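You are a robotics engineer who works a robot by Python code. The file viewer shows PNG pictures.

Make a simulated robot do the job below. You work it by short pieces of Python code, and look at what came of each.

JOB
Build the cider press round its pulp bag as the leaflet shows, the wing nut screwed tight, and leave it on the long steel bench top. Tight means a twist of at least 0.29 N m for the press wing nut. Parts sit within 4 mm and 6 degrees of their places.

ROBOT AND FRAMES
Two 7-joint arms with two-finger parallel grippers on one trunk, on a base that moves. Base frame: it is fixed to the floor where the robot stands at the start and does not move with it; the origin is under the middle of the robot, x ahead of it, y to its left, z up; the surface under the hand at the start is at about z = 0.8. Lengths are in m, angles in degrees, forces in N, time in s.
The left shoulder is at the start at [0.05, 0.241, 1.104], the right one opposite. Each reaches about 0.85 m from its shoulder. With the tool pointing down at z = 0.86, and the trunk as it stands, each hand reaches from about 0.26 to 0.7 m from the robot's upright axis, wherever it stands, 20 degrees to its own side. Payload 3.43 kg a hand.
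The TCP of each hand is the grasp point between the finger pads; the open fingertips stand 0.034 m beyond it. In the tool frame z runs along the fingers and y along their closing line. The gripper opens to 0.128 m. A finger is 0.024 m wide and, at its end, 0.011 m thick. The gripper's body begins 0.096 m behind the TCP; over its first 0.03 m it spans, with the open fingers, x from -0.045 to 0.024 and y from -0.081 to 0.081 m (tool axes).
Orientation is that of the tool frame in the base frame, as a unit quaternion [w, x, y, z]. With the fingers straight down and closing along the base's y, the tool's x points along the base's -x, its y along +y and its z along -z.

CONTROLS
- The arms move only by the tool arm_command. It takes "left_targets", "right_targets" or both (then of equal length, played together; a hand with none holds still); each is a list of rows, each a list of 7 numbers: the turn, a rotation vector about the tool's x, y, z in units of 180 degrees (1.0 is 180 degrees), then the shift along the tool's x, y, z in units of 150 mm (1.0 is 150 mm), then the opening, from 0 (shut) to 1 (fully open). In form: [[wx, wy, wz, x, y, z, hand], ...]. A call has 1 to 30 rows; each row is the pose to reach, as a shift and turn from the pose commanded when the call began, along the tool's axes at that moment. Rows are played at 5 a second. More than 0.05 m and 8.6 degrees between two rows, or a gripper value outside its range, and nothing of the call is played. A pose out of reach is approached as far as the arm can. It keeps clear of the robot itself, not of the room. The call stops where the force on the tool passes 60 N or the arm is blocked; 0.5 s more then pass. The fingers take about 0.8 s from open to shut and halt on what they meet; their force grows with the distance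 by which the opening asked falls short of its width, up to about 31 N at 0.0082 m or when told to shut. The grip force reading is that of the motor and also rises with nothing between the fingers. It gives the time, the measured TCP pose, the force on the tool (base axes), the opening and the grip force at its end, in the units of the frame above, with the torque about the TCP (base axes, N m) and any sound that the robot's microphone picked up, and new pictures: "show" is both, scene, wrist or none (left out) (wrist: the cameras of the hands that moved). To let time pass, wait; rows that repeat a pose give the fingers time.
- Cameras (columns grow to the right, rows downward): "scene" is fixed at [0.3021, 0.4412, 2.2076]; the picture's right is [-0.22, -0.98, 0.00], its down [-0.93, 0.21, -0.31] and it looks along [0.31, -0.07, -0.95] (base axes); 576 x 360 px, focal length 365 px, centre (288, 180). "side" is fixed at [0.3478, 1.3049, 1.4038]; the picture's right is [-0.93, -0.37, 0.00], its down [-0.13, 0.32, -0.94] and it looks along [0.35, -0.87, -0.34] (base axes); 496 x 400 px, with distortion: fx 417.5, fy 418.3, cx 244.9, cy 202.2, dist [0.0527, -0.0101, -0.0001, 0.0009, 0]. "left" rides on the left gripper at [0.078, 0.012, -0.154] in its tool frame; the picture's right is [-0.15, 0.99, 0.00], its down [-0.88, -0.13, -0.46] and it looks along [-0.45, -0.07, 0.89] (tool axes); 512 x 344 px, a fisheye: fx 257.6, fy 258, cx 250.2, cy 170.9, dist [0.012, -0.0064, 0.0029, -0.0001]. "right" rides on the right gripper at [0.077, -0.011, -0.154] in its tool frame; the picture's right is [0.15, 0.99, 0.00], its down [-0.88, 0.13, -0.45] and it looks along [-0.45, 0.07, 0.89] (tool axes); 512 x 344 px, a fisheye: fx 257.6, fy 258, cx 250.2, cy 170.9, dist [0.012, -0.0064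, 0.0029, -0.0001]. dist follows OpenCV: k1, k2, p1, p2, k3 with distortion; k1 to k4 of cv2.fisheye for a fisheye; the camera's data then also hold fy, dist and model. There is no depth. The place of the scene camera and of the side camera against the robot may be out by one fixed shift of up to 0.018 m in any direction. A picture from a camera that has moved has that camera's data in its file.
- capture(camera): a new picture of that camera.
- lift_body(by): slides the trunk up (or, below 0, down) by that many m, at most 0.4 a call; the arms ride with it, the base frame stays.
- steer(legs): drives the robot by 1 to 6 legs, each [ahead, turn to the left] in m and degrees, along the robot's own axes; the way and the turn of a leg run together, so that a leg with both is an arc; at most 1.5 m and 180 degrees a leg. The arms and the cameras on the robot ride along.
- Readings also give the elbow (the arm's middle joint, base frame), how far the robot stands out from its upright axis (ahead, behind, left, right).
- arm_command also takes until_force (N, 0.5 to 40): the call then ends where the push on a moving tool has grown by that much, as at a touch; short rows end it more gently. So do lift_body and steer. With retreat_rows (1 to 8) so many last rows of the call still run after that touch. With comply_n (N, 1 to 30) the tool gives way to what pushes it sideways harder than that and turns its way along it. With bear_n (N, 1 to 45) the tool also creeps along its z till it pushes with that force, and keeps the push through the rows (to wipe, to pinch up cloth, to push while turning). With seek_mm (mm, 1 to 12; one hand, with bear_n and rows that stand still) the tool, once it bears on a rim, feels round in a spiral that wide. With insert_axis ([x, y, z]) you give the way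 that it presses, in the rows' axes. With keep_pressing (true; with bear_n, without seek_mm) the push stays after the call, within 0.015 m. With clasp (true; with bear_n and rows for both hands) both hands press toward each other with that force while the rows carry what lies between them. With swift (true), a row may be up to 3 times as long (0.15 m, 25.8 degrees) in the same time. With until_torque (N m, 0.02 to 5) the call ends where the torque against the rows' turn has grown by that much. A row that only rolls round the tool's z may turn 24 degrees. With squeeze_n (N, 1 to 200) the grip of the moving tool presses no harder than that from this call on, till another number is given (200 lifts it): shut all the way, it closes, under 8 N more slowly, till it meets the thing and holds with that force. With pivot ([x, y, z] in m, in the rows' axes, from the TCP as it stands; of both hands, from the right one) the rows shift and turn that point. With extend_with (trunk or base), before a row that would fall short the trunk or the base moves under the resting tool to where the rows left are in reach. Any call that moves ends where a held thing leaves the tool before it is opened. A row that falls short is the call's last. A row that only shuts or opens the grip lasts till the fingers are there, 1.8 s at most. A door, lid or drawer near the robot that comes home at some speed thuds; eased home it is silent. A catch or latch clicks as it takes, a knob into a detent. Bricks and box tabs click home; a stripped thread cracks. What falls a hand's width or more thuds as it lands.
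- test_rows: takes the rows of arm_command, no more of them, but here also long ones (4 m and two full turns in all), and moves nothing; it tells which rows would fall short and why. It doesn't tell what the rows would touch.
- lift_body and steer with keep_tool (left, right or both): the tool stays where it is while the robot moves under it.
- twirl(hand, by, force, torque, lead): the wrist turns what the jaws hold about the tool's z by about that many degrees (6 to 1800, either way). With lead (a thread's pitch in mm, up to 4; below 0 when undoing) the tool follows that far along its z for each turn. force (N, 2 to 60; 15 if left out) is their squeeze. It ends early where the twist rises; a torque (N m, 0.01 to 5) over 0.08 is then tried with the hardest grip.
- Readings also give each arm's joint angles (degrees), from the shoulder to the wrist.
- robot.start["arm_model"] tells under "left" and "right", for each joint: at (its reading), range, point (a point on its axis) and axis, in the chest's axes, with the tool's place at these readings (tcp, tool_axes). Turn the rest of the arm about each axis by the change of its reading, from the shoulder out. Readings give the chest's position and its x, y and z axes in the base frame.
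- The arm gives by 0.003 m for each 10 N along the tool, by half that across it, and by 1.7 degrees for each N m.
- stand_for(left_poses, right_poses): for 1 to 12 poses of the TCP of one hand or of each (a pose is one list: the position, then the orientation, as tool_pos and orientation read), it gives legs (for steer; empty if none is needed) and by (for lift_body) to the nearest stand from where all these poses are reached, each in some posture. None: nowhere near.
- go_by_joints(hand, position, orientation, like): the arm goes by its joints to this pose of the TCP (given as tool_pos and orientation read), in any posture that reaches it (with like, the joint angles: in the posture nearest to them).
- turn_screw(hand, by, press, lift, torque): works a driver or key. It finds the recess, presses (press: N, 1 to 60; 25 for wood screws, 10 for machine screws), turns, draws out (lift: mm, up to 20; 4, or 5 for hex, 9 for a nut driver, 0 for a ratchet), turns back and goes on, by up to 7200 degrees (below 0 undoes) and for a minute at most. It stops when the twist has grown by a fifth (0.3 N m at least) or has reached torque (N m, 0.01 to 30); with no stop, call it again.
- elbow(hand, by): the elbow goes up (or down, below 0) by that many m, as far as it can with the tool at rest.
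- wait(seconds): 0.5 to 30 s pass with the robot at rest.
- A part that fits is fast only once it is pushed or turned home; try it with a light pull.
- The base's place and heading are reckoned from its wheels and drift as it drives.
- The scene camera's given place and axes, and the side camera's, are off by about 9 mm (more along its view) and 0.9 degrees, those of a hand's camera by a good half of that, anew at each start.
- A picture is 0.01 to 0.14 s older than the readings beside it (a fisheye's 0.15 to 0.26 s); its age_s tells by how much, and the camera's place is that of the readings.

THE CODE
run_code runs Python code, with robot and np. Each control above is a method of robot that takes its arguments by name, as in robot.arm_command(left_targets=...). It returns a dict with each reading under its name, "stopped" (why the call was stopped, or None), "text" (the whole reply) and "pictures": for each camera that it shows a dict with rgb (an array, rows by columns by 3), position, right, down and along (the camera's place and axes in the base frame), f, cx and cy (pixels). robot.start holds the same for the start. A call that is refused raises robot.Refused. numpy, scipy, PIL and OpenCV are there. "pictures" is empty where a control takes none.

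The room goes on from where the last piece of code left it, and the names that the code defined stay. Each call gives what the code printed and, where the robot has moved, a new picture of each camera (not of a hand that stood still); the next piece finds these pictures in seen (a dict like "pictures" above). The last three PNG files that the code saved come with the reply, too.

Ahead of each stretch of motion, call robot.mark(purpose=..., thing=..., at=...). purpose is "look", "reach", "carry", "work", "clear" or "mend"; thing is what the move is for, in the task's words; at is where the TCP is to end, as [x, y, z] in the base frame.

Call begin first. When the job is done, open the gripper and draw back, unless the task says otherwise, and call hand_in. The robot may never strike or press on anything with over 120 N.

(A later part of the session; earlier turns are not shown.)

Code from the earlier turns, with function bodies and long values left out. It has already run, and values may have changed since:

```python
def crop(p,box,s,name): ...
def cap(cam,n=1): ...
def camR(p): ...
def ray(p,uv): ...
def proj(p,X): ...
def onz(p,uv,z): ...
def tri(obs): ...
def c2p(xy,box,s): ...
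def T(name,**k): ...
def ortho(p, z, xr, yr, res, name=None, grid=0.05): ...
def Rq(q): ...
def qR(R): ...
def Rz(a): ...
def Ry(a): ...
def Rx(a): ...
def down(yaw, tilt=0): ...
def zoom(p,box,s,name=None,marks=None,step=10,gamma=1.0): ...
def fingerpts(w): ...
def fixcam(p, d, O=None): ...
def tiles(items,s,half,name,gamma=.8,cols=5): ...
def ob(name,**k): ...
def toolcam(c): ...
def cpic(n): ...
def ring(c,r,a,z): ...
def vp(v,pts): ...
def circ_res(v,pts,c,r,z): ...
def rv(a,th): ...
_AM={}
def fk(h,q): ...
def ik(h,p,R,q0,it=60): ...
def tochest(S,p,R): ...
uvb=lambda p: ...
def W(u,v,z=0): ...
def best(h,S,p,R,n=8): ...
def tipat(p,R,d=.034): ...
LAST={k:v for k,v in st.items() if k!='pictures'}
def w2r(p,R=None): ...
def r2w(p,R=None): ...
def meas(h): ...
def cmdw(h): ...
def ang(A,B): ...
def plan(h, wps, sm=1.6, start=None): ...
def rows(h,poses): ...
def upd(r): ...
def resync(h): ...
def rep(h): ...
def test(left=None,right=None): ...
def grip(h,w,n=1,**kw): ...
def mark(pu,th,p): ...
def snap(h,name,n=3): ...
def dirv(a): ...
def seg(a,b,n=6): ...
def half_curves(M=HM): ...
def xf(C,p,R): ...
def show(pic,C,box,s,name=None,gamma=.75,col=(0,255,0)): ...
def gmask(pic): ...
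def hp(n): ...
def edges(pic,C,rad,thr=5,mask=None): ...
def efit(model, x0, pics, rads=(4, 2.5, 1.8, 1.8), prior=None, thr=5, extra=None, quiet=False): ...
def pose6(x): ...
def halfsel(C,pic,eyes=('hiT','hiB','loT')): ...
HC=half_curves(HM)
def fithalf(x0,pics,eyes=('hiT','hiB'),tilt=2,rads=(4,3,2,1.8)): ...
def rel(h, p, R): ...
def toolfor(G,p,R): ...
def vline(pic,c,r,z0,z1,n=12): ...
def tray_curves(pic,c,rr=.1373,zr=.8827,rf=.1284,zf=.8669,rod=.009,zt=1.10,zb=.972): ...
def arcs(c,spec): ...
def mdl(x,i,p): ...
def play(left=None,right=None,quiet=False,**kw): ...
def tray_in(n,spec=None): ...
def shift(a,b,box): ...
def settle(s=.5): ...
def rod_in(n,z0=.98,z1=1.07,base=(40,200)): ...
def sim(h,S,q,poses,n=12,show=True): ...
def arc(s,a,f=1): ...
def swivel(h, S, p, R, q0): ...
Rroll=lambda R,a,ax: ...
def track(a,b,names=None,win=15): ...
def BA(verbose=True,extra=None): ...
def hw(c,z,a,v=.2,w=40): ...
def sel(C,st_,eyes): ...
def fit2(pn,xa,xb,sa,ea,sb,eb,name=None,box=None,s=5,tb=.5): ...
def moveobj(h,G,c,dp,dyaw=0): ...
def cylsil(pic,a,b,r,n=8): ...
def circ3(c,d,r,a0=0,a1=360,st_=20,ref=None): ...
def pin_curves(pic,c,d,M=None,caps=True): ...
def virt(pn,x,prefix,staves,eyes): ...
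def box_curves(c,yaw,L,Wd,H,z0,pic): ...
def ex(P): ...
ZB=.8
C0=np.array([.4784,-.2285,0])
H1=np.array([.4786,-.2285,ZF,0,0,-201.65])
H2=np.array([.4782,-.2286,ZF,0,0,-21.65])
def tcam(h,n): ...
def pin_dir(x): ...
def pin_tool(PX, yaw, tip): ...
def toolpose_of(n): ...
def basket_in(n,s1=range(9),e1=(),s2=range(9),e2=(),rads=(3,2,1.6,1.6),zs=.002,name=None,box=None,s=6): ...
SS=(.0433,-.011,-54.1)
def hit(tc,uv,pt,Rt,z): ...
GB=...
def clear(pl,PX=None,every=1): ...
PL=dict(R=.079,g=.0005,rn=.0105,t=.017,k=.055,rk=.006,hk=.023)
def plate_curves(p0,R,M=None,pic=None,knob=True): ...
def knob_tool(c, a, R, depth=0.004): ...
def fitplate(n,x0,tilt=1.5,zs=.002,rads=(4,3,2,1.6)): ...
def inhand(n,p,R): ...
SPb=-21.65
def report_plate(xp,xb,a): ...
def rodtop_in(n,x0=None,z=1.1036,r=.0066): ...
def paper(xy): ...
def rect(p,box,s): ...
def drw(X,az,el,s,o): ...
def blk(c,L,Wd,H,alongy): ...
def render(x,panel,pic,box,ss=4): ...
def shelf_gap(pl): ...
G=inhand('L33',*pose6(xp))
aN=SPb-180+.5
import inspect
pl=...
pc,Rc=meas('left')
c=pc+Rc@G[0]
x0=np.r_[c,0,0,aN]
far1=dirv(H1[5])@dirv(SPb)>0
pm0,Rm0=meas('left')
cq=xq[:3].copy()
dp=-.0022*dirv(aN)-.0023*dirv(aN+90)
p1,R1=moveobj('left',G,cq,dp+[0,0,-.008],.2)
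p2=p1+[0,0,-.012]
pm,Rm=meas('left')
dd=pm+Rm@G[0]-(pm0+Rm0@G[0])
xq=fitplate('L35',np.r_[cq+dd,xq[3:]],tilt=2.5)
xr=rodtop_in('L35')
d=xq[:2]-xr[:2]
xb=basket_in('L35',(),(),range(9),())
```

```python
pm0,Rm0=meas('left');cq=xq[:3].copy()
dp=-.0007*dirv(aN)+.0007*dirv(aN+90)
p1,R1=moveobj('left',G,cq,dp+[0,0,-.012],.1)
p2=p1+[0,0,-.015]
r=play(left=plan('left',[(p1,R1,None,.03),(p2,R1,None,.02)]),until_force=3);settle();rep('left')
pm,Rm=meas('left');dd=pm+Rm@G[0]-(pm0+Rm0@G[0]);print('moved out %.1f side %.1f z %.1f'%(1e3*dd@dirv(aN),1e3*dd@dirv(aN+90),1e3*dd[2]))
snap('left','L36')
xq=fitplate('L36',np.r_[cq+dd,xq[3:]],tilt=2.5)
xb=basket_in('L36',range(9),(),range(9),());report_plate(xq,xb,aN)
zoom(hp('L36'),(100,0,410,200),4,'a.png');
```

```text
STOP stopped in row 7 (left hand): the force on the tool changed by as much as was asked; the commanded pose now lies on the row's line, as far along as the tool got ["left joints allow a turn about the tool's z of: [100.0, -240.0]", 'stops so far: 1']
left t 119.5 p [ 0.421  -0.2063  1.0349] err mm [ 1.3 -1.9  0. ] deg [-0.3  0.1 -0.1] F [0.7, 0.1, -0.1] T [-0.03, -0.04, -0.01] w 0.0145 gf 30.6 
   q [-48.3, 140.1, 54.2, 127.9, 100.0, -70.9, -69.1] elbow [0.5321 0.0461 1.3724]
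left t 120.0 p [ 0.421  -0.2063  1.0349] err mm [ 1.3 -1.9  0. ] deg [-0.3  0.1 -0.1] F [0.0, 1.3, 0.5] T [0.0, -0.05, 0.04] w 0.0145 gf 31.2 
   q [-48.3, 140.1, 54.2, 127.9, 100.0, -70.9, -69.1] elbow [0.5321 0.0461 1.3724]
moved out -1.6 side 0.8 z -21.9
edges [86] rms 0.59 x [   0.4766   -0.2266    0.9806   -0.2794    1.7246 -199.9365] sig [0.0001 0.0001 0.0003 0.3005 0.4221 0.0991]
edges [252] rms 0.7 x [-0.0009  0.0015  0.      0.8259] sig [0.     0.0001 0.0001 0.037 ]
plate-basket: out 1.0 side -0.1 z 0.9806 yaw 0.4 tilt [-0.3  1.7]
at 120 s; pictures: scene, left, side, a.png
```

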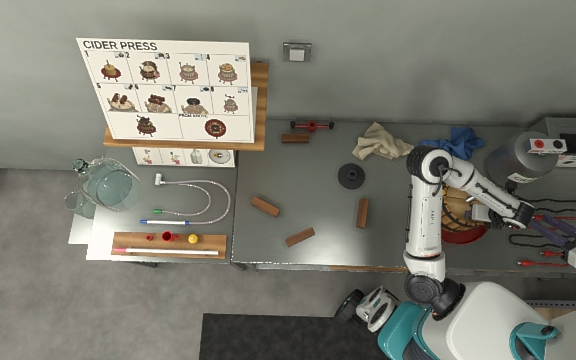

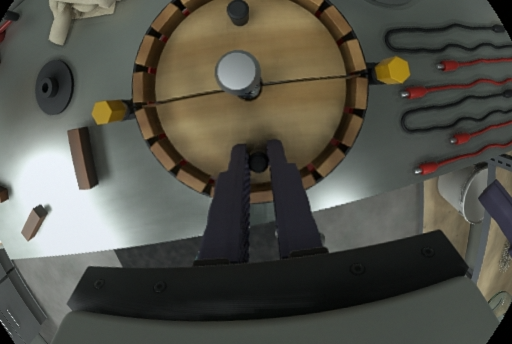

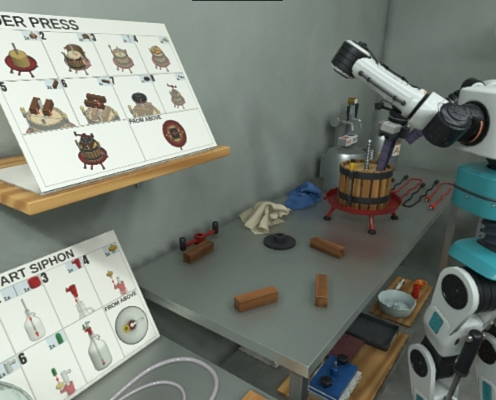

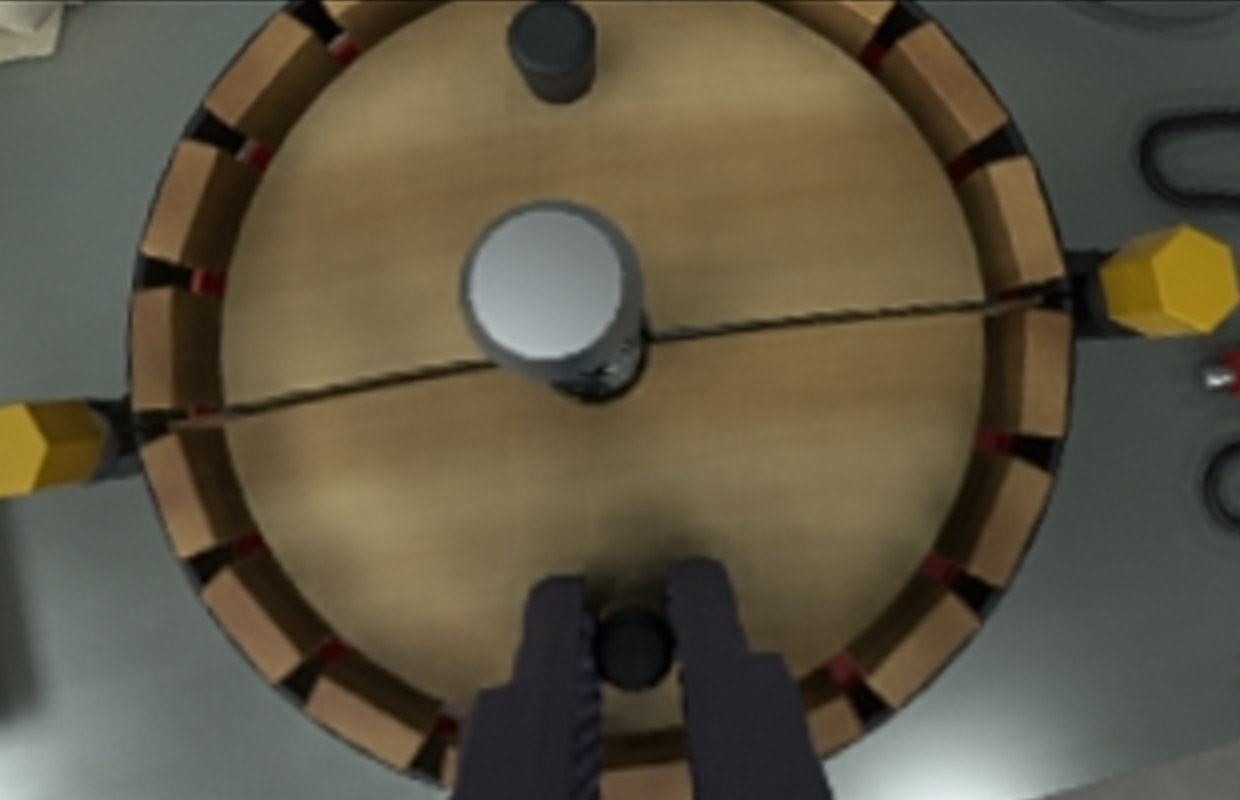

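```python
print(_AM['left'][5],_AM['left'][0]);print(SS,LAST['chest'] if 'chest' in LAST else [k for k in LAST])
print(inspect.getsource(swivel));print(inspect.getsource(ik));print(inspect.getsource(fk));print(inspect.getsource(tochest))
print(GB.shape,GB.min(0),GB.max(0));print(BA)
```

```text
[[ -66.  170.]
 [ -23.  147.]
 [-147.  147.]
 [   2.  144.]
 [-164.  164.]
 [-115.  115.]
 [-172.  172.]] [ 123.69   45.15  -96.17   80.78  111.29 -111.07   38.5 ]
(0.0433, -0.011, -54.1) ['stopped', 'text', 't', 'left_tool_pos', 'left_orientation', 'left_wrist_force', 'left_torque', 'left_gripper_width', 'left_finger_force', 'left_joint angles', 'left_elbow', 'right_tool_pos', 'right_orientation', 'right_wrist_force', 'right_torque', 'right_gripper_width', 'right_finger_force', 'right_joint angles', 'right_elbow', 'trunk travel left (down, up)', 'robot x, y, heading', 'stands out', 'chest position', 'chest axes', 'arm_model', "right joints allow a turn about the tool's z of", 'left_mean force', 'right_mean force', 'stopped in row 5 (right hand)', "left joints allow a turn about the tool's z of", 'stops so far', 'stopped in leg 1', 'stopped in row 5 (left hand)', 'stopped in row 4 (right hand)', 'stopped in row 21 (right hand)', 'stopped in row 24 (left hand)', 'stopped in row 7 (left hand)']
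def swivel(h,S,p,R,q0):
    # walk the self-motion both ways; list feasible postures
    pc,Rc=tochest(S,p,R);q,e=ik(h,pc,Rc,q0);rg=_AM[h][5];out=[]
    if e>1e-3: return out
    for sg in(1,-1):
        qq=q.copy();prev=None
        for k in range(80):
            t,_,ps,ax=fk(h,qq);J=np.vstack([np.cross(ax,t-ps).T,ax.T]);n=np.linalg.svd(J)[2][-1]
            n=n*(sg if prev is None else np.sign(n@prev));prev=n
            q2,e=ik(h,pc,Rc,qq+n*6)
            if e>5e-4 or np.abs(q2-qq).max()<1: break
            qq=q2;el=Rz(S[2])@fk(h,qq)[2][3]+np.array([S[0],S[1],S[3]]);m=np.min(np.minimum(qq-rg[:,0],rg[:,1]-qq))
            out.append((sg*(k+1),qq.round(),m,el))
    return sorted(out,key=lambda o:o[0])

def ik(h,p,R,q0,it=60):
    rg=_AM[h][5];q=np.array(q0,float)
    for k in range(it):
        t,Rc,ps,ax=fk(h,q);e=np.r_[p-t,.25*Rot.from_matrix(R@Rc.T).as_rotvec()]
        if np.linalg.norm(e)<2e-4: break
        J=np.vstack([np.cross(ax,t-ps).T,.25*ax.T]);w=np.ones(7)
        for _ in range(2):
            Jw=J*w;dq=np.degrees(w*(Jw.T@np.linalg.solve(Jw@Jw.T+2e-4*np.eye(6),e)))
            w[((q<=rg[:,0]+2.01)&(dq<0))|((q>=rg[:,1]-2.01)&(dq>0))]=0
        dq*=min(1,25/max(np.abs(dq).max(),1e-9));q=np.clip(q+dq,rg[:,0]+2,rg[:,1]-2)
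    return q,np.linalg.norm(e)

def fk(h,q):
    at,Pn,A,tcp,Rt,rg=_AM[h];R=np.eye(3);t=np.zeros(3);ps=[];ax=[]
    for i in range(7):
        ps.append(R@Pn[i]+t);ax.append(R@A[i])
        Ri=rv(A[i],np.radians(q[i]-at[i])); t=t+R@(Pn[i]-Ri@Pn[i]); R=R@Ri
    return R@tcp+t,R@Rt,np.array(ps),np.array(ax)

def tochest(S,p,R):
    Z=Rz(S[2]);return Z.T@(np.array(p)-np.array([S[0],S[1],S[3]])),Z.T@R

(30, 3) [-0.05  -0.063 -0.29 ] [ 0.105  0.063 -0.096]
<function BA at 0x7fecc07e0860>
at 120 s; pictures: none, as the robot has not moved
```

```python
print(LAST['chest position'],LAST['chest axes'],LAST['robot x, y, heading'])
qn=np.array(LAST['left_joint angles']);pm,Rm=meas('left')
# stand for the model
def stand4():
    cp=r2w(LAST['chest position']);ax=np.array(LAST['chest axes'] if not isinstance(LAST['chest axes'],dict) else list(LAST['chest axes'].values()))
    return cp,ax
print(stand4())
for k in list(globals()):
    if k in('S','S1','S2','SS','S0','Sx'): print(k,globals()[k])
```

```text
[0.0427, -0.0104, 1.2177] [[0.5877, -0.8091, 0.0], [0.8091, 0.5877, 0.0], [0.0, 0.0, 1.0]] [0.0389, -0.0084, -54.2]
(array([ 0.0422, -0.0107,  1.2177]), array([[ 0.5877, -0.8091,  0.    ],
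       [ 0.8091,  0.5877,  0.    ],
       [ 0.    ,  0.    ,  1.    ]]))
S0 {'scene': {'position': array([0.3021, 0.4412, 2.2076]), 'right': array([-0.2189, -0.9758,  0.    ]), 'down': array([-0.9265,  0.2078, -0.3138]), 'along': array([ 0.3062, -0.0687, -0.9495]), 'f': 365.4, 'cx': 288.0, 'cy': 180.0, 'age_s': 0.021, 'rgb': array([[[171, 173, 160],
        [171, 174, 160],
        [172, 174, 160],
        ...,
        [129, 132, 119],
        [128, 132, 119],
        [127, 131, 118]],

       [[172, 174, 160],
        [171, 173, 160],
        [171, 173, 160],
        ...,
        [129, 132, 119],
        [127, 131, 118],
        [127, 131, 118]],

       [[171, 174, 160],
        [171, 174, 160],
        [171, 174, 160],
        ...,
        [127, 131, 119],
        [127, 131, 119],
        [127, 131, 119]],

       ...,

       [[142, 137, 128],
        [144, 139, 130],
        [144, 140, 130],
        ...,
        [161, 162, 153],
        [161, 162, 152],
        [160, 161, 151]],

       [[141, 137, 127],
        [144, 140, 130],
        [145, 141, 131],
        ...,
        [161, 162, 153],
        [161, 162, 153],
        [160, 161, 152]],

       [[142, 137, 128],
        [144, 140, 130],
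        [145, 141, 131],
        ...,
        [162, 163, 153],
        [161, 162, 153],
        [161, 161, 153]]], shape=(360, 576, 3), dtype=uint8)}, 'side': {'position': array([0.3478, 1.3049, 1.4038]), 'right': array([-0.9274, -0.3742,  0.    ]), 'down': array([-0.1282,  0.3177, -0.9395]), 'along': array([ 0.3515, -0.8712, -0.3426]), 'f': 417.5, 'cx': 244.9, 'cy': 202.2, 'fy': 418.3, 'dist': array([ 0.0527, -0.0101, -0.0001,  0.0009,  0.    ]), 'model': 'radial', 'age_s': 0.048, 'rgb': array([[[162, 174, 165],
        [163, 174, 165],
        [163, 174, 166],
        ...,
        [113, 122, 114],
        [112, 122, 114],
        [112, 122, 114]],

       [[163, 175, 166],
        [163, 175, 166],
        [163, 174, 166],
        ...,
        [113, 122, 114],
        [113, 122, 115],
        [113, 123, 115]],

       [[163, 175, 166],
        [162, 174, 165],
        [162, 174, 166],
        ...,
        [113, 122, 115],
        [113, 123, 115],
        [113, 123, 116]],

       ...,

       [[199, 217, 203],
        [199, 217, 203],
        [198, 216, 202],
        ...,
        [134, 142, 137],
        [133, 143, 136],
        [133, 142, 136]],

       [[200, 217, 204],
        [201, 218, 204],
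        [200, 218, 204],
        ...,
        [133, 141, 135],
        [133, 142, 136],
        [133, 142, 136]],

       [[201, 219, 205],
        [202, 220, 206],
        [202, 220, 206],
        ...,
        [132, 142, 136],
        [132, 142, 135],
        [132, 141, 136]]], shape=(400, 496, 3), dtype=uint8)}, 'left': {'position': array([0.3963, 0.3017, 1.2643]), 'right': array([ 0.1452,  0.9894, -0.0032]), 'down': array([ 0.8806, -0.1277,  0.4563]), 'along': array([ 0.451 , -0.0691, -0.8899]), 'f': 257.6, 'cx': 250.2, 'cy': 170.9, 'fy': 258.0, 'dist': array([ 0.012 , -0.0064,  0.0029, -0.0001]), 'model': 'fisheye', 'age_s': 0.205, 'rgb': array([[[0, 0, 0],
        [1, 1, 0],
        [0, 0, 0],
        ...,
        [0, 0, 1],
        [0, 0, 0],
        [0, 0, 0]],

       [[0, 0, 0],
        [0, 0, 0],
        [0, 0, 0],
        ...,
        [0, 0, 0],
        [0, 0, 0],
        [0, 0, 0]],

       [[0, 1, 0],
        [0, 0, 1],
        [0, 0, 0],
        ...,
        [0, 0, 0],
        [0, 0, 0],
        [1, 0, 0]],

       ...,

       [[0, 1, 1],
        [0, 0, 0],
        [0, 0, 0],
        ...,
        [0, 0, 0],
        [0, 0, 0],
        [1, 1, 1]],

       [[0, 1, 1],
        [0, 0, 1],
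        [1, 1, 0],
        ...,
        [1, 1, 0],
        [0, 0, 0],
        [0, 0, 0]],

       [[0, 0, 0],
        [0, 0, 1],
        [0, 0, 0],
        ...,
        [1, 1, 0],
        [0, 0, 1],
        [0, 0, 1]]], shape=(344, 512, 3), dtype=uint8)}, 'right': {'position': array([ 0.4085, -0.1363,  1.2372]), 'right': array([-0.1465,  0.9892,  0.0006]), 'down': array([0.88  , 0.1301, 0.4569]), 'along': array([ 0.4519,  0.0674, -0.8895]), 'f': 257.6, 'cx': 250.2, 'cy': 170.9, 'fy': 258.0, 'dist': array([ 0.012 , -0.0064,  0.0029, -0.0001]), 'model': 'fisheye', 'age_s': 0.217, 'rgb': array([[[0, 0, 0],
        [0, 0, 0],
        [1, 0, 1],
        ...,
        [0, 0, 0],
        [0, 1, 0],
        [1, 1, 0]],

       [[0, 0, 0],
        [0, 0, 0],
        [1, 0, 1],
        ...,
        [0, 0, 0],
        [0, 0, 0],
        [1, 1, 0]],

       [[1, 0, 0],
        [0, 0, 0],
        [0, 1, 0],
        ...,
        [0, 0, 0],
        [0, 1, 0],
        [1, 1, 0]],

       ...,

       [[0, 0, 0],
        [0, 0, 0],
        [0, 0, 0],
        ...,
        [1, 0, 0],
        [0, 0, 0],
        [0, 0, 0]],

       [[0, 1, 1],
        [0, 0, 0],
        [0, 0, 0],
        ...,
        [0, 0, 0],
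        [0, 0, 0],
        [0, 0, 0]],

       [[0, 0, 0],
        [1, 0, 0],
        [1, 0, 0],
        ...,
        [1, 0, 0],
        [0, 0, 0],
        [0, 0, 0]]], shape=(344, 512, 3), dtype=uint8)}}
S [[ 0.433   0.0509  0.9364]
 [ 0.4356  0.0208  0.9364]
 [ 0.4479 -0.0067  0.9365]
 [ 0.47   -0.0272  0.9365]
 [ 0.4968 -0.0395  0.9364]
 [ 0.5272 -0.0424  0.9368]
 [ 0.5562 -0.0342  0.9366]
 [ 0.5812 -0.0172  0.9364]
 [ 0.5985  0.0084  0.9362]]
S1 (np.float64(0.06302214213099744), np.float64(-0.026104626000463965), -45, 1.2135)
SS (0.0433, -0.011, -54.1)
at 120 s; pictures: none, as the robot has not moved
```

```python
def S4(): 
    cp=r2w(LAST['chest position']);ax=LAST['chest axes'];return (cp[0],cp[1],np.degrees(np.arctan2(ax[0][1],ax[0][0])),cp[2])
SC=S4();print(SC)
t,Rr=fk('left',qn)[:2];print('fk check',Rz(SC[2])@t+np.array([SC[0],SC[1],SC[3]]),pm)
def sw(p,R,q0,k=4,h='left'):
    o=swivel(h,SC,p,R,q0)
    for e in o[::k]+o[-1:]: print('   ',e[0],e[1],'m %.0f'%e[2],e[3].round(3))
DB=.0323;aS=SPb+.7;aP=aS+90
print('place low L');P=np.r_[C0[:2]+DB*dirv(aP)[:2]-.028*dirv(aS)[:2],1.04];sw(P,down(aS),qn)
print(' normal');sw(P,down(aS),_AM['left'][0])
print('B1');P=np.r_[np.array([.5465,.0922])-.028*dirv(-24.2)[:2],.84];sw(P,down(-24.2),qn)
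print(' normal');sw(P,down(-24.2),_AM['left'][0])
```

```text
(np.float64(0.04224187396019658), np.float64(-0.01068091187825675), np.float64(-54.00674703801955), np.float64(1.2176999999999998))
fk check [ 0.4201 -0.2077  1.0346] [ 0.421  -0.2063  1.0349]
place low L
    1 [-33. 142.  30. 118. -56.  59. -99.] m 5 [0.503 0.073 1.419]
    5 [-42. 133.  43. 118. -66.  70. -93.] m 14 [0.536 0.087 1.373]
    9 [-54. 127.  59. 118. -72.  79. -89.] m 12 [0.558 0.093 1.326]
    12 [-64. 124.  71. 118. -76.  85. -87.] m 2 [0.567 0.093 1.295]
 normal
    -10 [ 143.   42. -145.  119.  120.  -64.   84.] m 2 [0.518 0.08  1.4  ]
    -6 [ 133.   50. -130.  119.  111.  -74.   89.] m 17 [0.546 0.09  1.353]
    -2 [ 120.   55. -114.  119.  105.  -83.   92.] m 25 [0.564 0.093 1.308]
    3 [103.  57. -93. 119.  99. -93.  95.] m 22 [0.575 0.09  1.257]
    7 [  88.   56.  -76.  119.   95. -101.   96.] m 14 [0.577 0.084 1.217]
    11 [  75.   53.  -60.  119.   90. -110.   96.] m 5 [0.574 0.072 1.174]
    13 [  70.   51.  -55.  119.   88. -113.   96.] m 2 [0.571 0.067 1.159]
B1
    -8 [ -32.   24.   42.  131.   42. -113.   17.] m 2 [0.3   0.281 0.974]
    -4 [ -43.   35.   41.  131.   51. -102.   28.] m 13 [0.327 0.328 1.027]
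    1 [-59.  49.  42. 131.  60. -86.  39.] m 7 [0.369 0.362 1.106]
    3 [-64.  52.  44. 131.  62. -82.  41.] m 2 [0.38  0.365 1.126]
 normal
    -50 [-40. 138. -41. 131. -16.  -6. 170.] m 2 [0.534 0.095 1.376]
    -46 [-39. 136. -41. 131.  -3.  -6. 156.] m 11 [0.533 0.103 1.376]
    -42 [-37. 135. -41. 131.  14.  -6. 139.] m 12 [0.533 0.112 1.376]
    -38 [-35. 133. -42. 131.  30.  -7. 121.] m 13 [0.532 0.124 1.376]
    -34 [-32. 131. -42. 131.  46.  -9. 104.] m 13 [0.53  0.139 1.374]
    -30 [-26. 127. -44. 131.  60. -14.  87.] m 13 [0.527 0.167 1.37 ]
    -26 [-14. 121. -50. 131.  69. -22.  73.] m 13 [0.517 0.213 1.356]
    -22 [  3. 115. -60. 131.  71. -32.  66.] m 13 [0.502 0.256 1.334]
    -18 [ 21. 112. -72. 131.  71. -39.  61.] m 13 [0.488 0.287 1.312]
    -14 [ 39. 111. -86. 131.  71. -46.  58.] m 13 [0.474 0.311 1.289]
    -10 [  57.  111. -100.  131.   70.  -52.   55.] m 13 [0.46  0.329 1.265]
    -6 [  76.  113. -113.  131.   69.  -59.   52.] m 13 [0.443 0.346 1.236]
    -2 [  94.  117. -125.  131.   67.  -68.   48.] m 13 [0.421 0.36  1.198]
    3 [ 115.  127. -136.  131.   62.  -81.   42.] m 11 [0.384 0.365 1.132]
    7 [ 129.  137. -139.  131.   56.  -94.   34.] m 8 [0.349 0.35  1.068]
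    10 [ 137.  145. -139.  131.   51. -102.   28.] m 2 [0.327 0.328 1.027]
at 120 s; pictures: none, as the robot has not moved
```

```python
def wfk(h,q,S=None):
    S=S or SC;t,R,ps,ax=fk(h,q);Z=Rz(S[2]);o=np.array([S[0],S[1],S[3]]);return Z@t+o,Z@R,ps@Z.T+o
def ikw(h,p,R,q0,S=None): return ik(h,*tochest(S or SC,p,R),q0)
pc,Rc=cmdw('left')
pup=pc+[-.01,.01,.075];qup,e=ikw('left',pup,Rc,qn);print(qup.round(),e)
for nm,c,y in(('B1',(.5465,.0922),155.8),('B2',(.5109,.3473),101.6),('B2',(.5109,.3473),281.6),('B3',(.6539,.4524),229.05),('B3',(.6539,.4524),49.05)):
    P=np.r_[np.array(c)+.028*dirv(y)[:2],.93];print(nm,y,P.round(3))
    q0=_AM['left'][0].copy();q0[6]=-120 if y>150 else 0
    sw(P,down(y),q0,k=6)
print('sim direct');q=sim('left',SC,qn,[(pup,Rc),(np.array([.47,-.05,1.12]),down(158)),(np.array([.52,.10,.95]),down(155.8))])
```

```text
[-39. 138.  60. 127. 113. -80. -74.] 0.00012257285866091734
B1 155.8 [0.521 0.104 0.93 ]
    -6 [ 135.  136. -125.  137.   68. -112. -144.] m 3 [0.366 0.338 1.059]
    1 [ 106.  126. -112.  137.   77.  -91. -137.] m 7 [0.386 0.372 1.166]
    7 [  79.  122.  -96.  137.   83.  -75. -134.] m 7 [0.403 0.369 1.245]
    13 [  51.  123.  -79.  137.   88.  -60. -133.] m 7 [0.418 0.343 1.316]
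    19 [  24.  128.  -64.  137.   94.  -43. -133.] m 7 [0.435 0.293 1.383]
    25 [   1.  138.  -55.  137.  105.  -24. -139.] m 7 [0.45  0.212 1.437]
    31 [ -11.  145.  -52.  137.  125.  -13. -155.] m 2 [0.457 0.154 1.455]
    31 [ -11.  145.  -52.  137.  125.  -13. -155.] m 2 [0.457 0.154 1.455]
B2 101.6 [0.505 0.375 0.93 ]
    1 [ -14.  133. -104.  112.   48.   34. -167.] m 5 [0.487 0.198 1.409]
    7 [   2.  136. -107.  112.   23.   27. -148.] m 11 [0.445 0.236 1.426]
    13 [  14.  139. -109.  112.   -2.   25. -126.] m 8 [0.409 0.267 1.43 ]
    19 [  26.  142. -110.  112.  -28.   27. -105.] m 5 [0.371 0.298 1.424]
    24 [  37.  145. -110.  112.  -48.   34.  -89.] m 2 [0.334 0.326 1.408]
B2 281.6 [0.517 0.32  0.93 ]
    1 [  37.  144. -102.  119.  121.  -34.  -71.] m 3 [0.339 0.325 1.409]
    7 [  21.  142. -101.  119.  144.  -24.  -90.] m 5 [0.384 0.281 1.433]
    11 [  13.  141. -100.  119.  161.  -21. -105.] m 3 [0.406 0.258 1.439]
B3 229.05 [0.636 0.431 0.93 ]
    -8 [ 138.  136.  -88.   76.   45. -113. -147.] m 2 [0.369 0.339 1.062]
    -2 [ 119.  136.  -93.   76.   66. -101. -139.] m 11 [0.345 0.374 1.116]
    5 [  92.  134.  -99.   76.   91.  -82. -135.] m 13 [0.34  0.392 1.207]
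    11 [  69.  131. -103.   76.  112.  -66. -138.] m 16 [0.363 0.379 1.281]
    17 [  47.  127. -105.   76.  135.  -54. -147.] m 20 [0.4   0.347 1.332]
    23 [  26.  124. -104.   76.  160.  -47. -161.] m 4 [0.439 0.308 1.357]
    24 [  25.  124. -104.   76.  162.  -47. -162.] m 2 [0.442 0.305 1.358]
B3 49.05 [0.672 0.474 0.93 ]
    -17 [ 168.  123.  -76.   55.    1. -113.    6.] m 2 [0.464 0.279 1.07 ]
    -11 [ 148.  125.  -82.   55.   27. -110.   18.] m 5 [0.43  0.317 1.081]
    -5 [ 128.  126.  -89.   55.   53. -102.   28.] m 13 [0.402 0.351 1.116]
    2 [103. 125. -98.  55.  82. -88.  33.] m 22 [0.389 0.373 1.178]
    8 [  81.  123. -104.   55.  107.  -75.   32.] m 24 [0.398 0.371 1.236]
    14 [  59.  119. -109.   55.  132.  -65.   26.] m 28 [0.423 0.352 1.281]
    20 [  38.  116. -110.   55.  158.  -59.   16.] m 6 [0.454 0.322 1.306]
    21 [  34.  115. -110.   55.  162.  -58.   14.] m 2 [0.459 0.317 1.309]
sim direct
  q [-40. 138.  61. 127. 112. -80. -74.] err 0.0000 margin 7 elbow [0.52  0.074 1.397]
  q [ -26.  101.   55.  132.  116. -103.  -95.] err 0.0000 margin 11 elbow [0.536 0.233 1.279]
  q [ -53.   50.   62.  138.   75. -108. -139.] err 0.0001 margin 2 elbow [0.383 0.352 1.096]
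at 120 s; pictures: none, as the robot has not moved
```

```python
snap('right','R36');pm,Rm=meas('left')
w=.0145/2
C=[]
for sy,th in((1,.011),(-1,.011)):
    for sx in(1,-1):
        C.append(('f',pm+seg([sx*.012,sy*(w+th),.034],[sx*.012,sy*(w+th),-.096],8)@Rm.T))
C.append(('rod',vline(C0[:2],1.0,1.1036) if False else seg([C0[0],C0[1],1.0],[C0[0],C0[1],1.1036],6)))
im=show(hp('R36'),C,(280,110,420,290),6,'a.png');zoom(hp('R36'),(280,110,420,290),6,'b.png',gamma=.6);
```

```text
at 120 s; pictures: a.png, b.png
```

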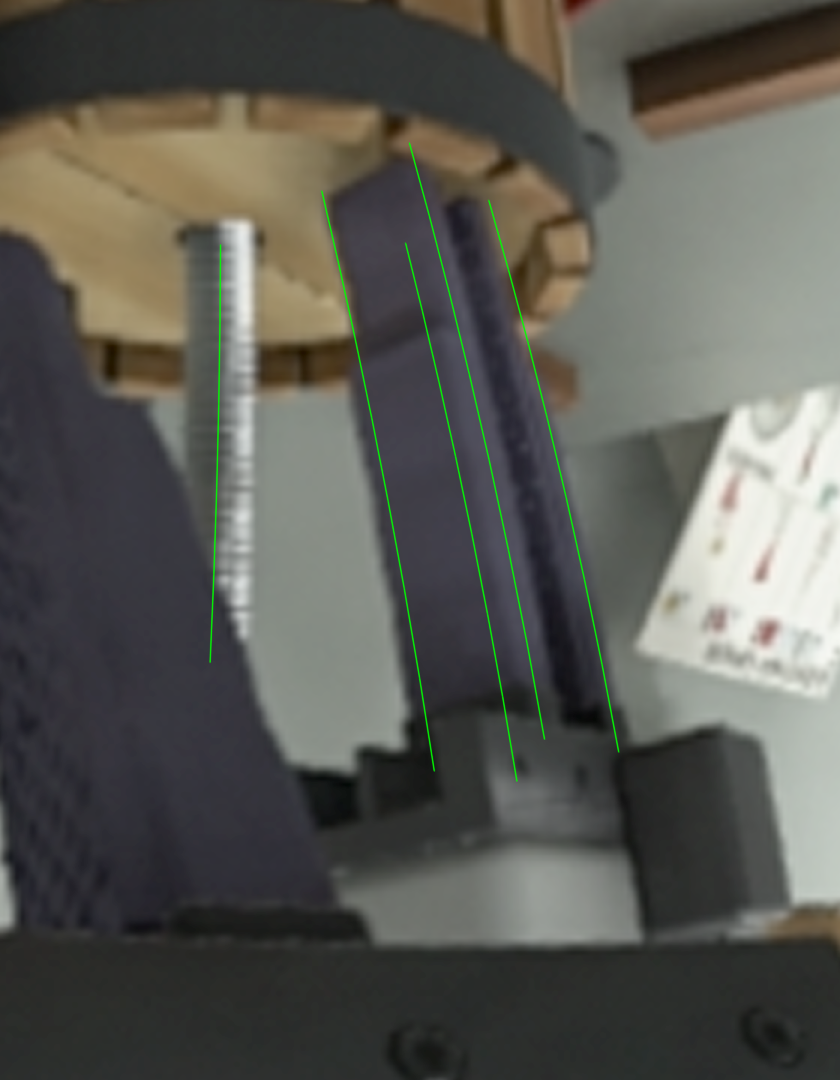

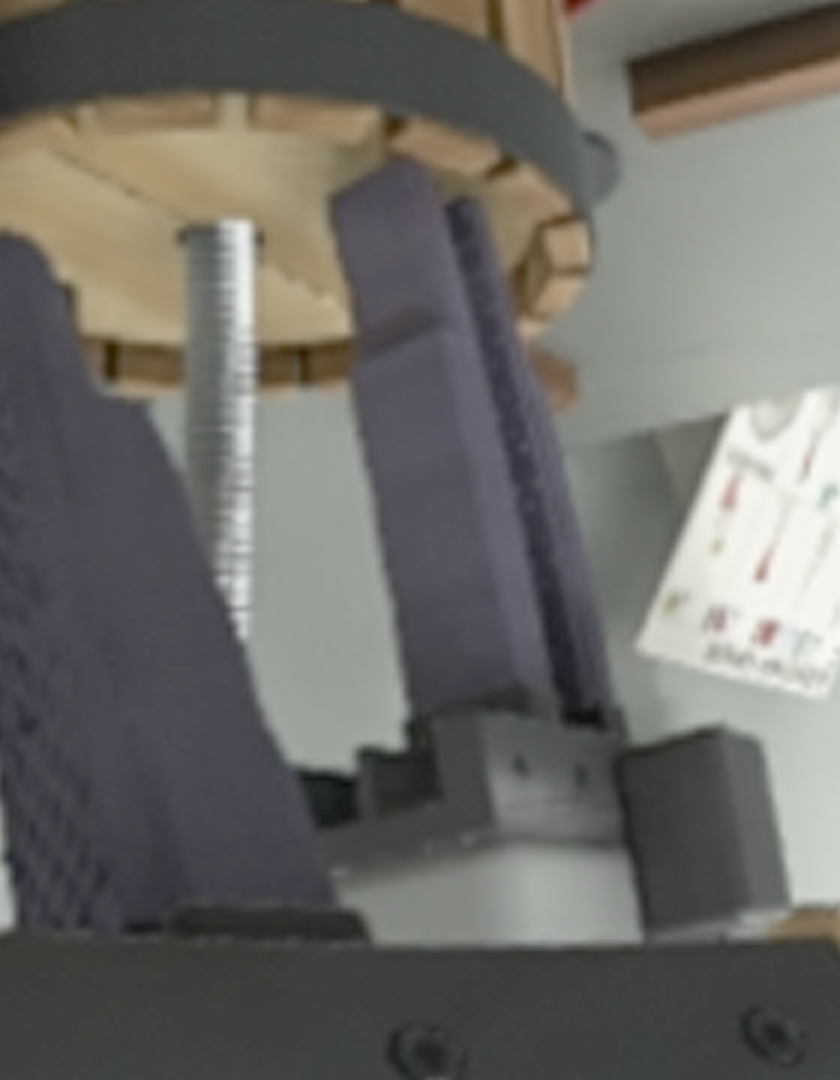

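```python
pc,Rc=cmdw('left')
B1=np.array([.5465,.0922]);yB=155.8
Pg=np.r_[B1+.028*dirv(yB)[:2],.841]
aS=SPb+.7;aP=aS+90;aH=aS+180
def slot(s,z): return np.r_[C0[:2]+s*DB*dirv(aP)[:2]+.028*dirv(aH)[:2],z]
go=plan('left',[(pc-Rc[:,2]*.055,Rc,.035,.15),((.47,-.07,1.09),down(157,-5),.045,.25),((.52,.06,.98),down(yB),.06,.25),(Pg+[0,0,.065],down(yB),.06,.15)],start=(pc,Rc,.03/.128))
back=plan('left',[(Pg,None,None,.1),(Pg+[0,0,.04],None,None,.15),((.55,0,.99),down(157),None,.25),((.50,-.12,1.15),down(aH),None,.25),(slot(-1,1.165),down(aH),None,.2),(slot(-1,1.04),down(aH),None,.2)],start=go[-1])
test(left=go);test(left=go+back)
q=sim('left',SC,qn,[(p,R) for p,R,g in (go+back)[::3]],n=4)
```

```text
13 rows: every row is in reach
34 rows: every row is in reach
  q [-47. 140.  55. 128. 102. -72. -69.] err 0.0000 margin 7 elbow [0.53  0.049 1.378]
  q [-37. 124.  55. 133. 110. -82. -80.] err 0.0002 margin 11 elbow [0.538 0.137 1.362]
  q [ -28.   84.   47.  140.   99. -105. -102.] err 0.0001 margin 4 elbow [0.52  0.269 1.198]
  q [ -44.   54.   55.  138.   77. -112. -132.] err 0.0001 margin 2 elbow [0.415 0.331 1.089]
  q [ -52.   46.   53.  136.   67. -103. -143.] err 0.0000 margin 5 elbow [0.364 0.353 1.082]
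  q [ -53.   44.   45.  133.   60.  -96. -144.] err 0.0000 margin 9 elbow [0.355 0.353 1.078]
  q [ -50.   48.   48.  135.   65. -101. -140.] err 0.0000 margin 9 elbow [0.377 0.346 1.08 ]
  q [ -33.   77.   43.  130.   87. -104. -117.] err 0.0001 margin 9 elbow [0.502 0.285 1.161]
  q [ -27.  108.   46.  122.  113.  -95. -103.] err 0.0000 margin 13 elbow [0.539 0.21  1.309]
  q [-33. 132.  53. 110. 125. -88. -98.] err 0.0000 margin 15 elbow [0.521 0.114 1.394]
  q [-43. 144.  55. 104. 125. -80. -94.] err 0.0000 margin 3 elbow [0.512 0.04  1.402]
  q [-50. 144.  51. 109. 117. -69. -90.] err 0.0000 margin 3 elbow [0.527 0.022 1.373]
at 120 s; pictures: scene, side
```

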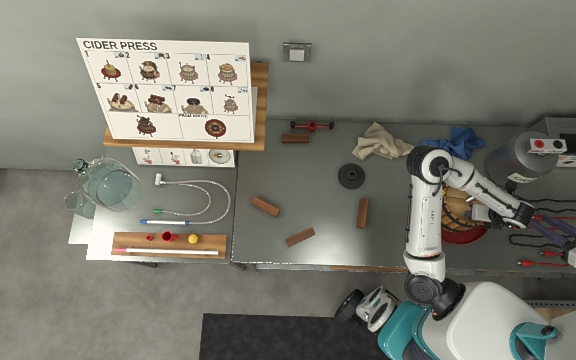

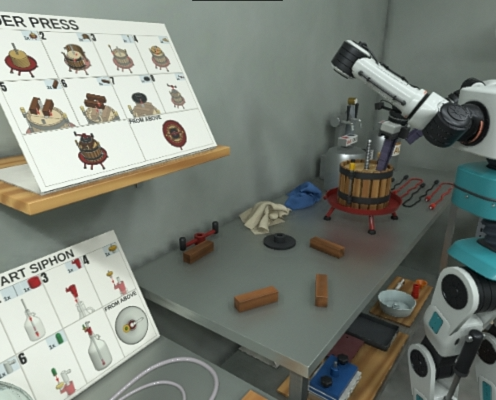

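```python
mark('clear','half plate',pc-Rc[:,2]*.06)
grip('left',.03,quiet=True)
snap('left','L37')
pc,Rc=cmdw('left')
go=plan('left',[(pc-Rc[:,2]*.06,Rc,.034,.15),((.49,-.09,1.10),down(157,3),.045,.25),((.54,.05,.99),down(yB,6),.06,.25),(Pg+[0,0,.055],down(yB),.06,.15)])
test(left=go)
mark('reach','block',go[-1][0])
r=play(left=go);settle();rep('left')
snap('left','L38');snap('right','R38')
xB=efit(lambda x,i,p:box_curves(x[:2],x[2],x[3],x[4],x[5],ZB,p),[.5465,.0922,-24.2,.112,.029,.029],[hp('L38')],prior=[.004,.004,3,.002,.001,.001])
show(hp('L38'),box_curves(xB[:2],*xB[2:],ZB,hp('L38')),(150,0,360,230),4,'a.png');
```

```text
info  ['left_mean force: [-0.09, -0.35, -0.14]', 'right_mean force: [0.11, -0.25, -0.13]', "left joints allow a turn about the tool's z of: [100.0, -240.0]", 'stops so far: 1']
14 rows: every row is in reach
info  ["left joints allow a turn about the tool's z of: [30.0, -320.0]", 'stops so far: 1']
left t 123.9 p [0.523  0.1025 0.8965] err mm [ 2.1 -1.1  0.5] deg [0.2 0.3 0. ] F [0.0, -0.3, 0.7] T [-0.04, 0.01, -0.02] w 0.0601 gf 0.0 
   q [-54.4, 47.6, 51.7, 134.9, 66.5, -99.4, -141.7] elbow [0.3686 0.3545 1.0941]
left t 124.4 p [0.5231 0.1024 0.8967] err mm [ 2.2 -1.2  0.7] deg [0.2 0.3 0. ] F [0.8, 0.4, -0.6] T [0.04, 0.03, -0.01] w 0.0601 gf 0.0 
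   q [-54.4, 47.6, 51.7, 134.9, 66.5, -99.4, -141.7] elbow [0.3686 0.3545 1.0941]
Traceback (most recent call last):
  File "code87", line 10, in <module>
    xB=efit(lambda x,i,p:box_curves(x[:2],x[2],x[3],x[4],x[5],ZB,p),[.5465,.0922,-24.2,.112,.029,.029],[hp('L38')],prior=[.004,.004,3,.002,.001,.001])
  File "code16", line 51, in efit
    o=least_squares(res,x,x_scale=np.array(prior) if prior is not None else 1.,diff_step=None);x=o.x
  File "code16", line 45, in res
    C=model(x,i,p);A=np.array([C[e[0]][1][e[1]] for e in E[i]]);B=np.array([C[e[0]][1][e[1]+1] for e in E[i]])
                               ~~~~~~~~~~^^^^^^
IndexError: index 7 is out of bounds for axis 0 with size 7
at 124 s; pictures: scene, left, side
```

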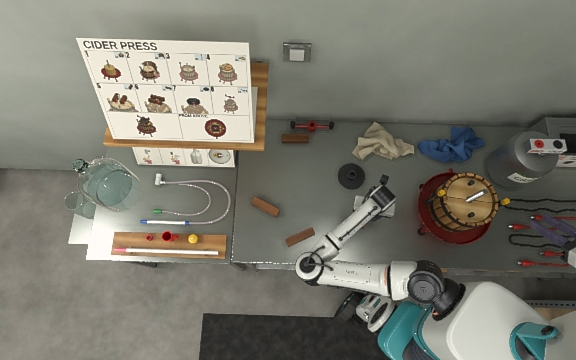

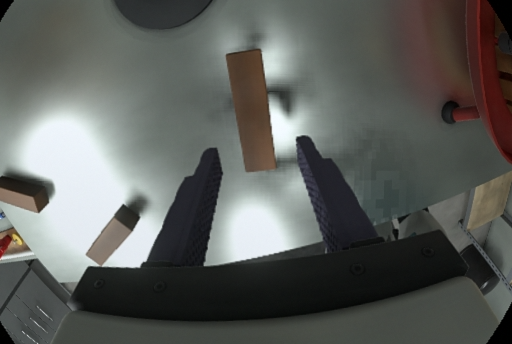

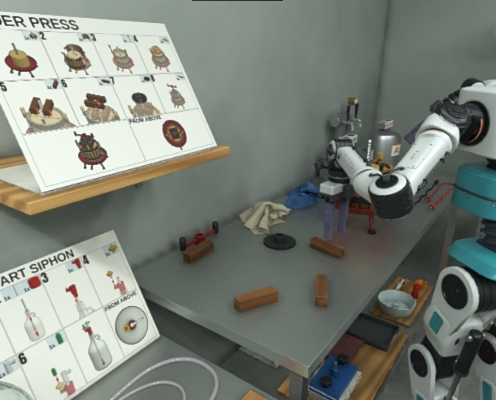

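```python
def boxm(p0,R,D,vis):
    L,Wd,H=D;V=lambda i,j,k:p0+R@np.array([i*L/2,j*Wd/2,k*H]);C=[]
    for s in(1,-1):
        C+=[('tl',seg(V(-1,s,1),V(1,s,1),20)),('te',seg(V(s,-1,1),V(s,1,1),7))]
        if vis['y',s]: C.append(('bl',seg(V(-1,s,0),V(1,s,0),20)))
        if vis['x',s]: C.append(('be',seg(V(s,-1,0),V(s,1,0),7)))
        for t in(1,-1):
            if vis['x',s] or vis['y',t]: C.append(('v',seg(V(s,t,0),V(s,t,1),5)))
    return C
def visf(p0,R,D,pic,m=.012):
    cam=R.T@(pic['position']-p0);return {('x',1):cam[0]>D[0]/2+m,('x',-1):cam[0]<-D[0]/2-m,('y',1):cam[1]>D[1]/2+m,('y',-1):cam[1]<-D[1]/2-m}
BD=np.array([.112,.029,.029])
def fitblock(ns,x0,prior=(.004,.004,1e-5,1e-3,1e-3,3),dims=False,rads=(4,3,2,1.6),name=None,s=5,mask=None):
    ns=[ns] if isinstance(ns,str) else ns;ps=[hp(n) for n in ns];x0=np.array(x0,float);vs=[visf(*pose6(x0),BD,p) for p in ps]
    def m(x,i,p):
        C=boxm(*pose6(x),x[6:] if dims else BD,vs[i]);return mask(C,i) if mask else C
    x=efit(m,np.r_[x0,BD] if dims else x0,ps,rads=rads,prior=list(prior)+([.002,.001,.001] if dims else []))
    if name:
        uv=proj(ps[0],np.vstack([c for _,c in m(x,0,0)]));lo=uv.min(0)-25;hi=uv.max(0)+25
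        show(ps[0],m(x,0,0),(lo[0],lo[1],hi[0],hi[1]),s,name)
    return x
xB=fitblock('L38',[.5465,.0922,ZB,0,0,-24.2],dims=True,name='a.png')
xB=fitblock('L38',xB[:6])
# both plates as left behind
xb=basket_in('L37');xq2=fitplate('L37',xq,tilt=2.5);report_plate(xq2,xb,aN)
```

```text
edges [50] rms 0.32 x [  0.5436   0.0943   0.8     -0.      -0.     -24.2742   0.1118   0.0296   0.0291] sig [0.0003 0.0002 0.     0.001  0.001  0.1401 0.0006 0.0002 0.001 ]
edges [50] rms 0.5 x [  0.5436   0.0944   0.8     -0.      -0.     -24.335 ] sig [0.0001 0.0001 0.     0.001  0.001  0.1636]
edges [251] rms 0.69 x [-0.0009  0.0015  0.      0.8103] sig [0.     0.     0.0001 0.0362]
edges [86] rms 0.59 x [   0.4766   -0.2266    0.9808   -0.5638    1.3943 -199.9435] sig [0.0001 0.0001 0.0004 0.3201 0.4369 0.0988]
plate-basket: out 1.0 side -0.1 z 0.9808 yaw 0.4 tilt [-0.6  1.4]
at 124 s; pictures: a.png
```

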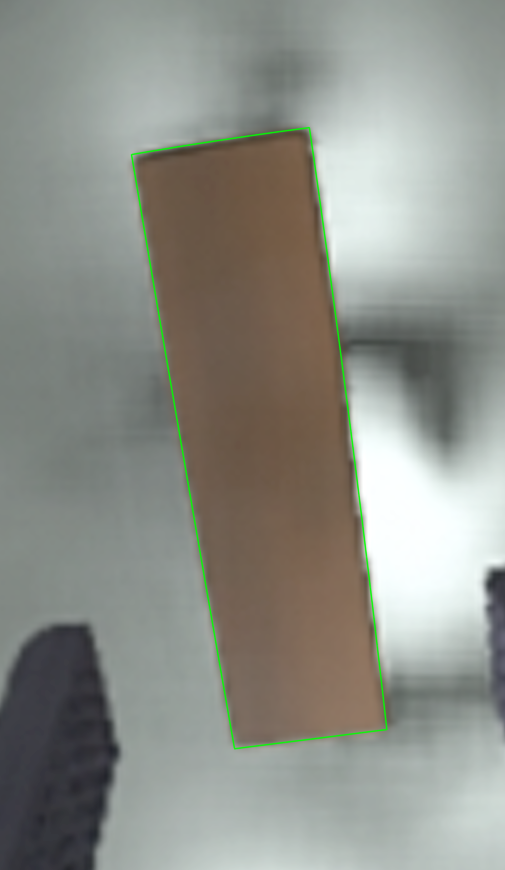

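```python
def err(h='left'): return meas(h)[0]-cmdw(h)[0]
yB=xB[5]+180;Pg=np.r_[xB[:2]+.028*dirv(yB)[:2],.841]-err()*[.7,.7,0]
mark('reach','block',Pg)
play(left=plan('left',[(Pg+[0,0,.02],down(yB),.052,.12),(Pg,down(yB),.046,.08)]),quiet=True)
grip('left',0);settle();rep('left');snap('left','L39')
def maskf(C,i): return C
xB=fitblock('L39',xB,name='a.png')
GBk=inhand('L39',*pose6(xB));print(GBk)
```

```text
info  ["left joints allow a turn about the tool's z of: [30.0, -330.0]", 'stops so far: 1']
info  ['left_mean force: [0.18, 0.35, -0.03]', 'right_mean force: [0.06, 0.07, -0.12]', "left joints allow a turn about the tool's z of: [30.0, -330.0]", 'stops so far: 1']
left t 126.9 p [0.5176 0.1039 0.8415] err mm [ 1.1 -2.8  0.5] deg [ 0.1 -0.2  0.3] F [-0.7, -0.1, 0.4] T [-0.02, 0.0, 0.04] w 0.0292 gf 30.6 
   q [-55.5, 45.4, 41.4, 131.4, 57.7, -90.0, -143.2] elbow [0.3558 0.3597 1.0895]
left t 127.4 p [0.5176 0.1039 0.8415] err mm [ 1.1 -2.8  0.5] deg [ 0.1 -0.2  0.3] F [-0.7, 0.7, 0.1] T [0.0, -0.03, 0.08] w 0.0292 gf 30.8 
   q [-55.5, 45.4, 41.4, 131.4, 57.7, -89.9, -143.2] elbow [0.3558 0.3597 1.0895]
edges [50] rms 0.6 x [  0.5443   0.0927   0.8     -0.      -0.     -24.4876] sig [0.0001 0.0001 0.     0.001  0.001  0.1398]
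(array([0.0283, 0.    , 0.0417]), array([[ 1.    ,  0.0074,  0.0042],
       [ 0.0074, -1.    , -0.0003],
       [ 0.0042,  0.0003, -1.    ]]))
at 127 s; pictures: scene, left, side, a.png
```

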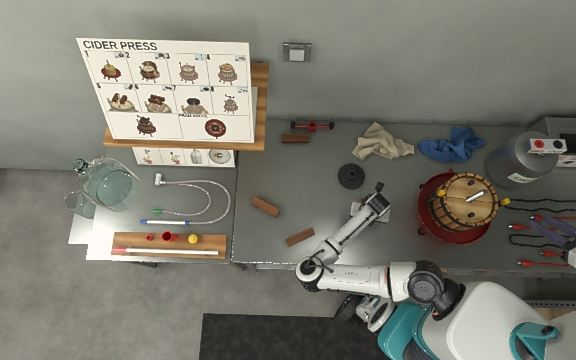

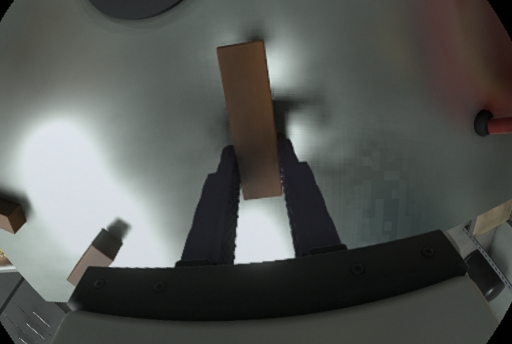

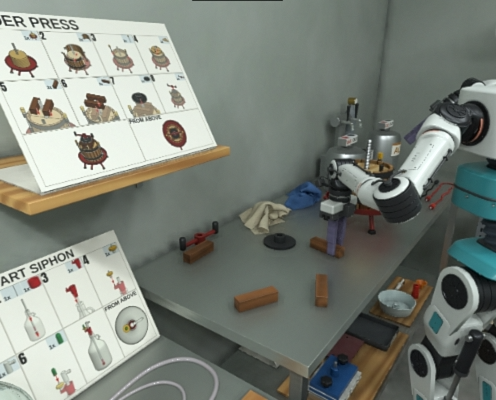

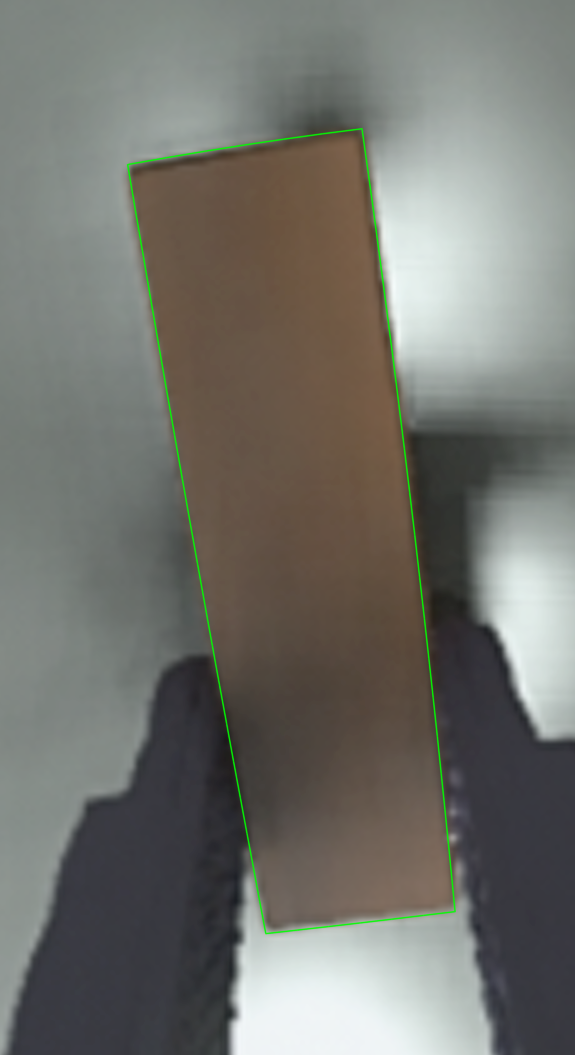

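```python
G=GBk
def Wp(a,b): return C0[:2]+a*dirv(aS)[:2]+b*dirv(aP)[:2]
def boxpts(D,n=(15,3,2)):
    return np.array([[x,y,z] for x in np.linspace(-D[0]/2,D[0]/2,n[0]) for y in np.linspace(-D[1]/2,D[1]/2,n[1]) for z in np.linspace(0,D[2],n[2])])
def fingerpts(w):
    return np.array([[x,s*(w/2+t*(.011 if z>0 else .017+.1*(-z))),z] for x in(-.012,0,.012) for s in(1,-1) for t in(0,.5,1) for z in np.linspace(.034,-.096,14)])
OBS={'rod':(C0[:2],.0085,1.104),'pinL':(np.array([.5177,-.130]),.011,1.037),'pinR':(np.array([.4391,-.3271]),.011,1.037),'knobF':(Wp(.055,0),.0075,1.022),'knobN':(Wp(-.056,0),.0075,1.022),'tray':(C0[:2],.128,.89)}
def gaps(X):
    o={}
    for k,(c,r,z) in OBS.items():
        o[k]=np.hypot(np.maximum(np.linalg.norm(X[:,:2]-c,axis=1)-r,0),np.maximum(X[:,2]-z,0)).min()
    rr=np.linalg.norm(X[:,:2]-C0[:2],axis=1);o['basket']=np.hypot(np.maximum(np.maximum(rr-.096,.082-rr),0),np.maximum(X[:,2]-1.01,0)).min();return o
def check(pl,obj=None,w=.03,G_=None,verbose=False):
    G_=G_ or G;M={}
    P=[pl[0]]
    for a,b in zip(pl[:-1],pl[1:]): P+=[((a[0]+b[0])/2,a[1],b[2]),b]
    for p,R,g in P:
        parts={'hand':p+np.vstack([fingerpts(max(w,g*.128)),GB])@R.T}
        if obj is not None: parts['obj']=p+R@G_[0]+obj@(R@G_[1]).T
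        for n,X in parts.items():
            for k,v in gaps(X).items(): M[n,k]=min(M.get((n,k),9),v)
    print({f'{a}-{b}':round(v*1e3) for (a,b),v in M.items() if v<.05},'shelf %.3f'%shelf_gap(pl))
pl=plan('left',[hw(xB[:2]+[.004,-.004],.845,xB[5],.14),hw((.585,0),.96,aS),hw(Wp(.10,.09),1.055,aS),hw(Wp(.10,-.03),1.06,aS),hw(Wp(.035,-.04),1.05,aS,.16),hw(Wp(0,-DB-.002),1.025,aS,.12),hw(Wp(0,-DB),1.008,aS,.06)])
check(pl,boxpts(BD));test(left=pl);q=sim('left',SC,np.array(LAST['left_joint angles']),[(p,R) for p,R,g in pl[::3]+pl[-1:]],n=4)
```

```text
{'hand-rod': 0, 'hand-pinL': 23, 'hand-pinR': 33, 'hand-knobF': 40, 'hand-knobN': 9, 'hand-basket': 12, 'obj-rod': 9, 'obj-pinL': 14, 'obj-pinR': 43, 'obj-knobF': 10, 'obj-knobN': 10, 'obj-basket': 9} shelf 0.327
21 rows: every row is in reach
  q [ -54.   44.   43.  132.   59.  -93. -144.] err 0.0000 margin 11 elbow [0.352 0.357 1.082]
  q [ -45.   55.   50.  134.   72. -105. -133.] err 0.0000 margin 10 elbow [0.417 0.332 1.093]
  q [ -34.   81.   45.  126.   90. -103. -116.] err 0.0000 margin 9 elbow [0.512 0.278 1.181]
  q [ -37.  111.   43.  112.  107.  -87. -111.] err 0.0000 margin 17 elbow [0.548 0.186 1.31 ]
  q [ -46.  133.   49.   95.  118.  -82. -110.] err 0.0000 margin 14 elbow [0.54  0.08  1.365]
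  q [ -49.  145.   53.   94.  122.  -79. -102.] err 0.0000 margin 2 elbow [0.523 0.022 1.379]
  q [-48. 144.  53. 108. 119. -72. -90.] err 0.0000 margin 3 elbow [0.523 0.027 1.381]
  q [-50. 143.  52. 109. 117. -71. -89.] err 0.0000 margin 3 elbow [0.527 0.025 1.375]
at 127 s; pictures: scene, side
```

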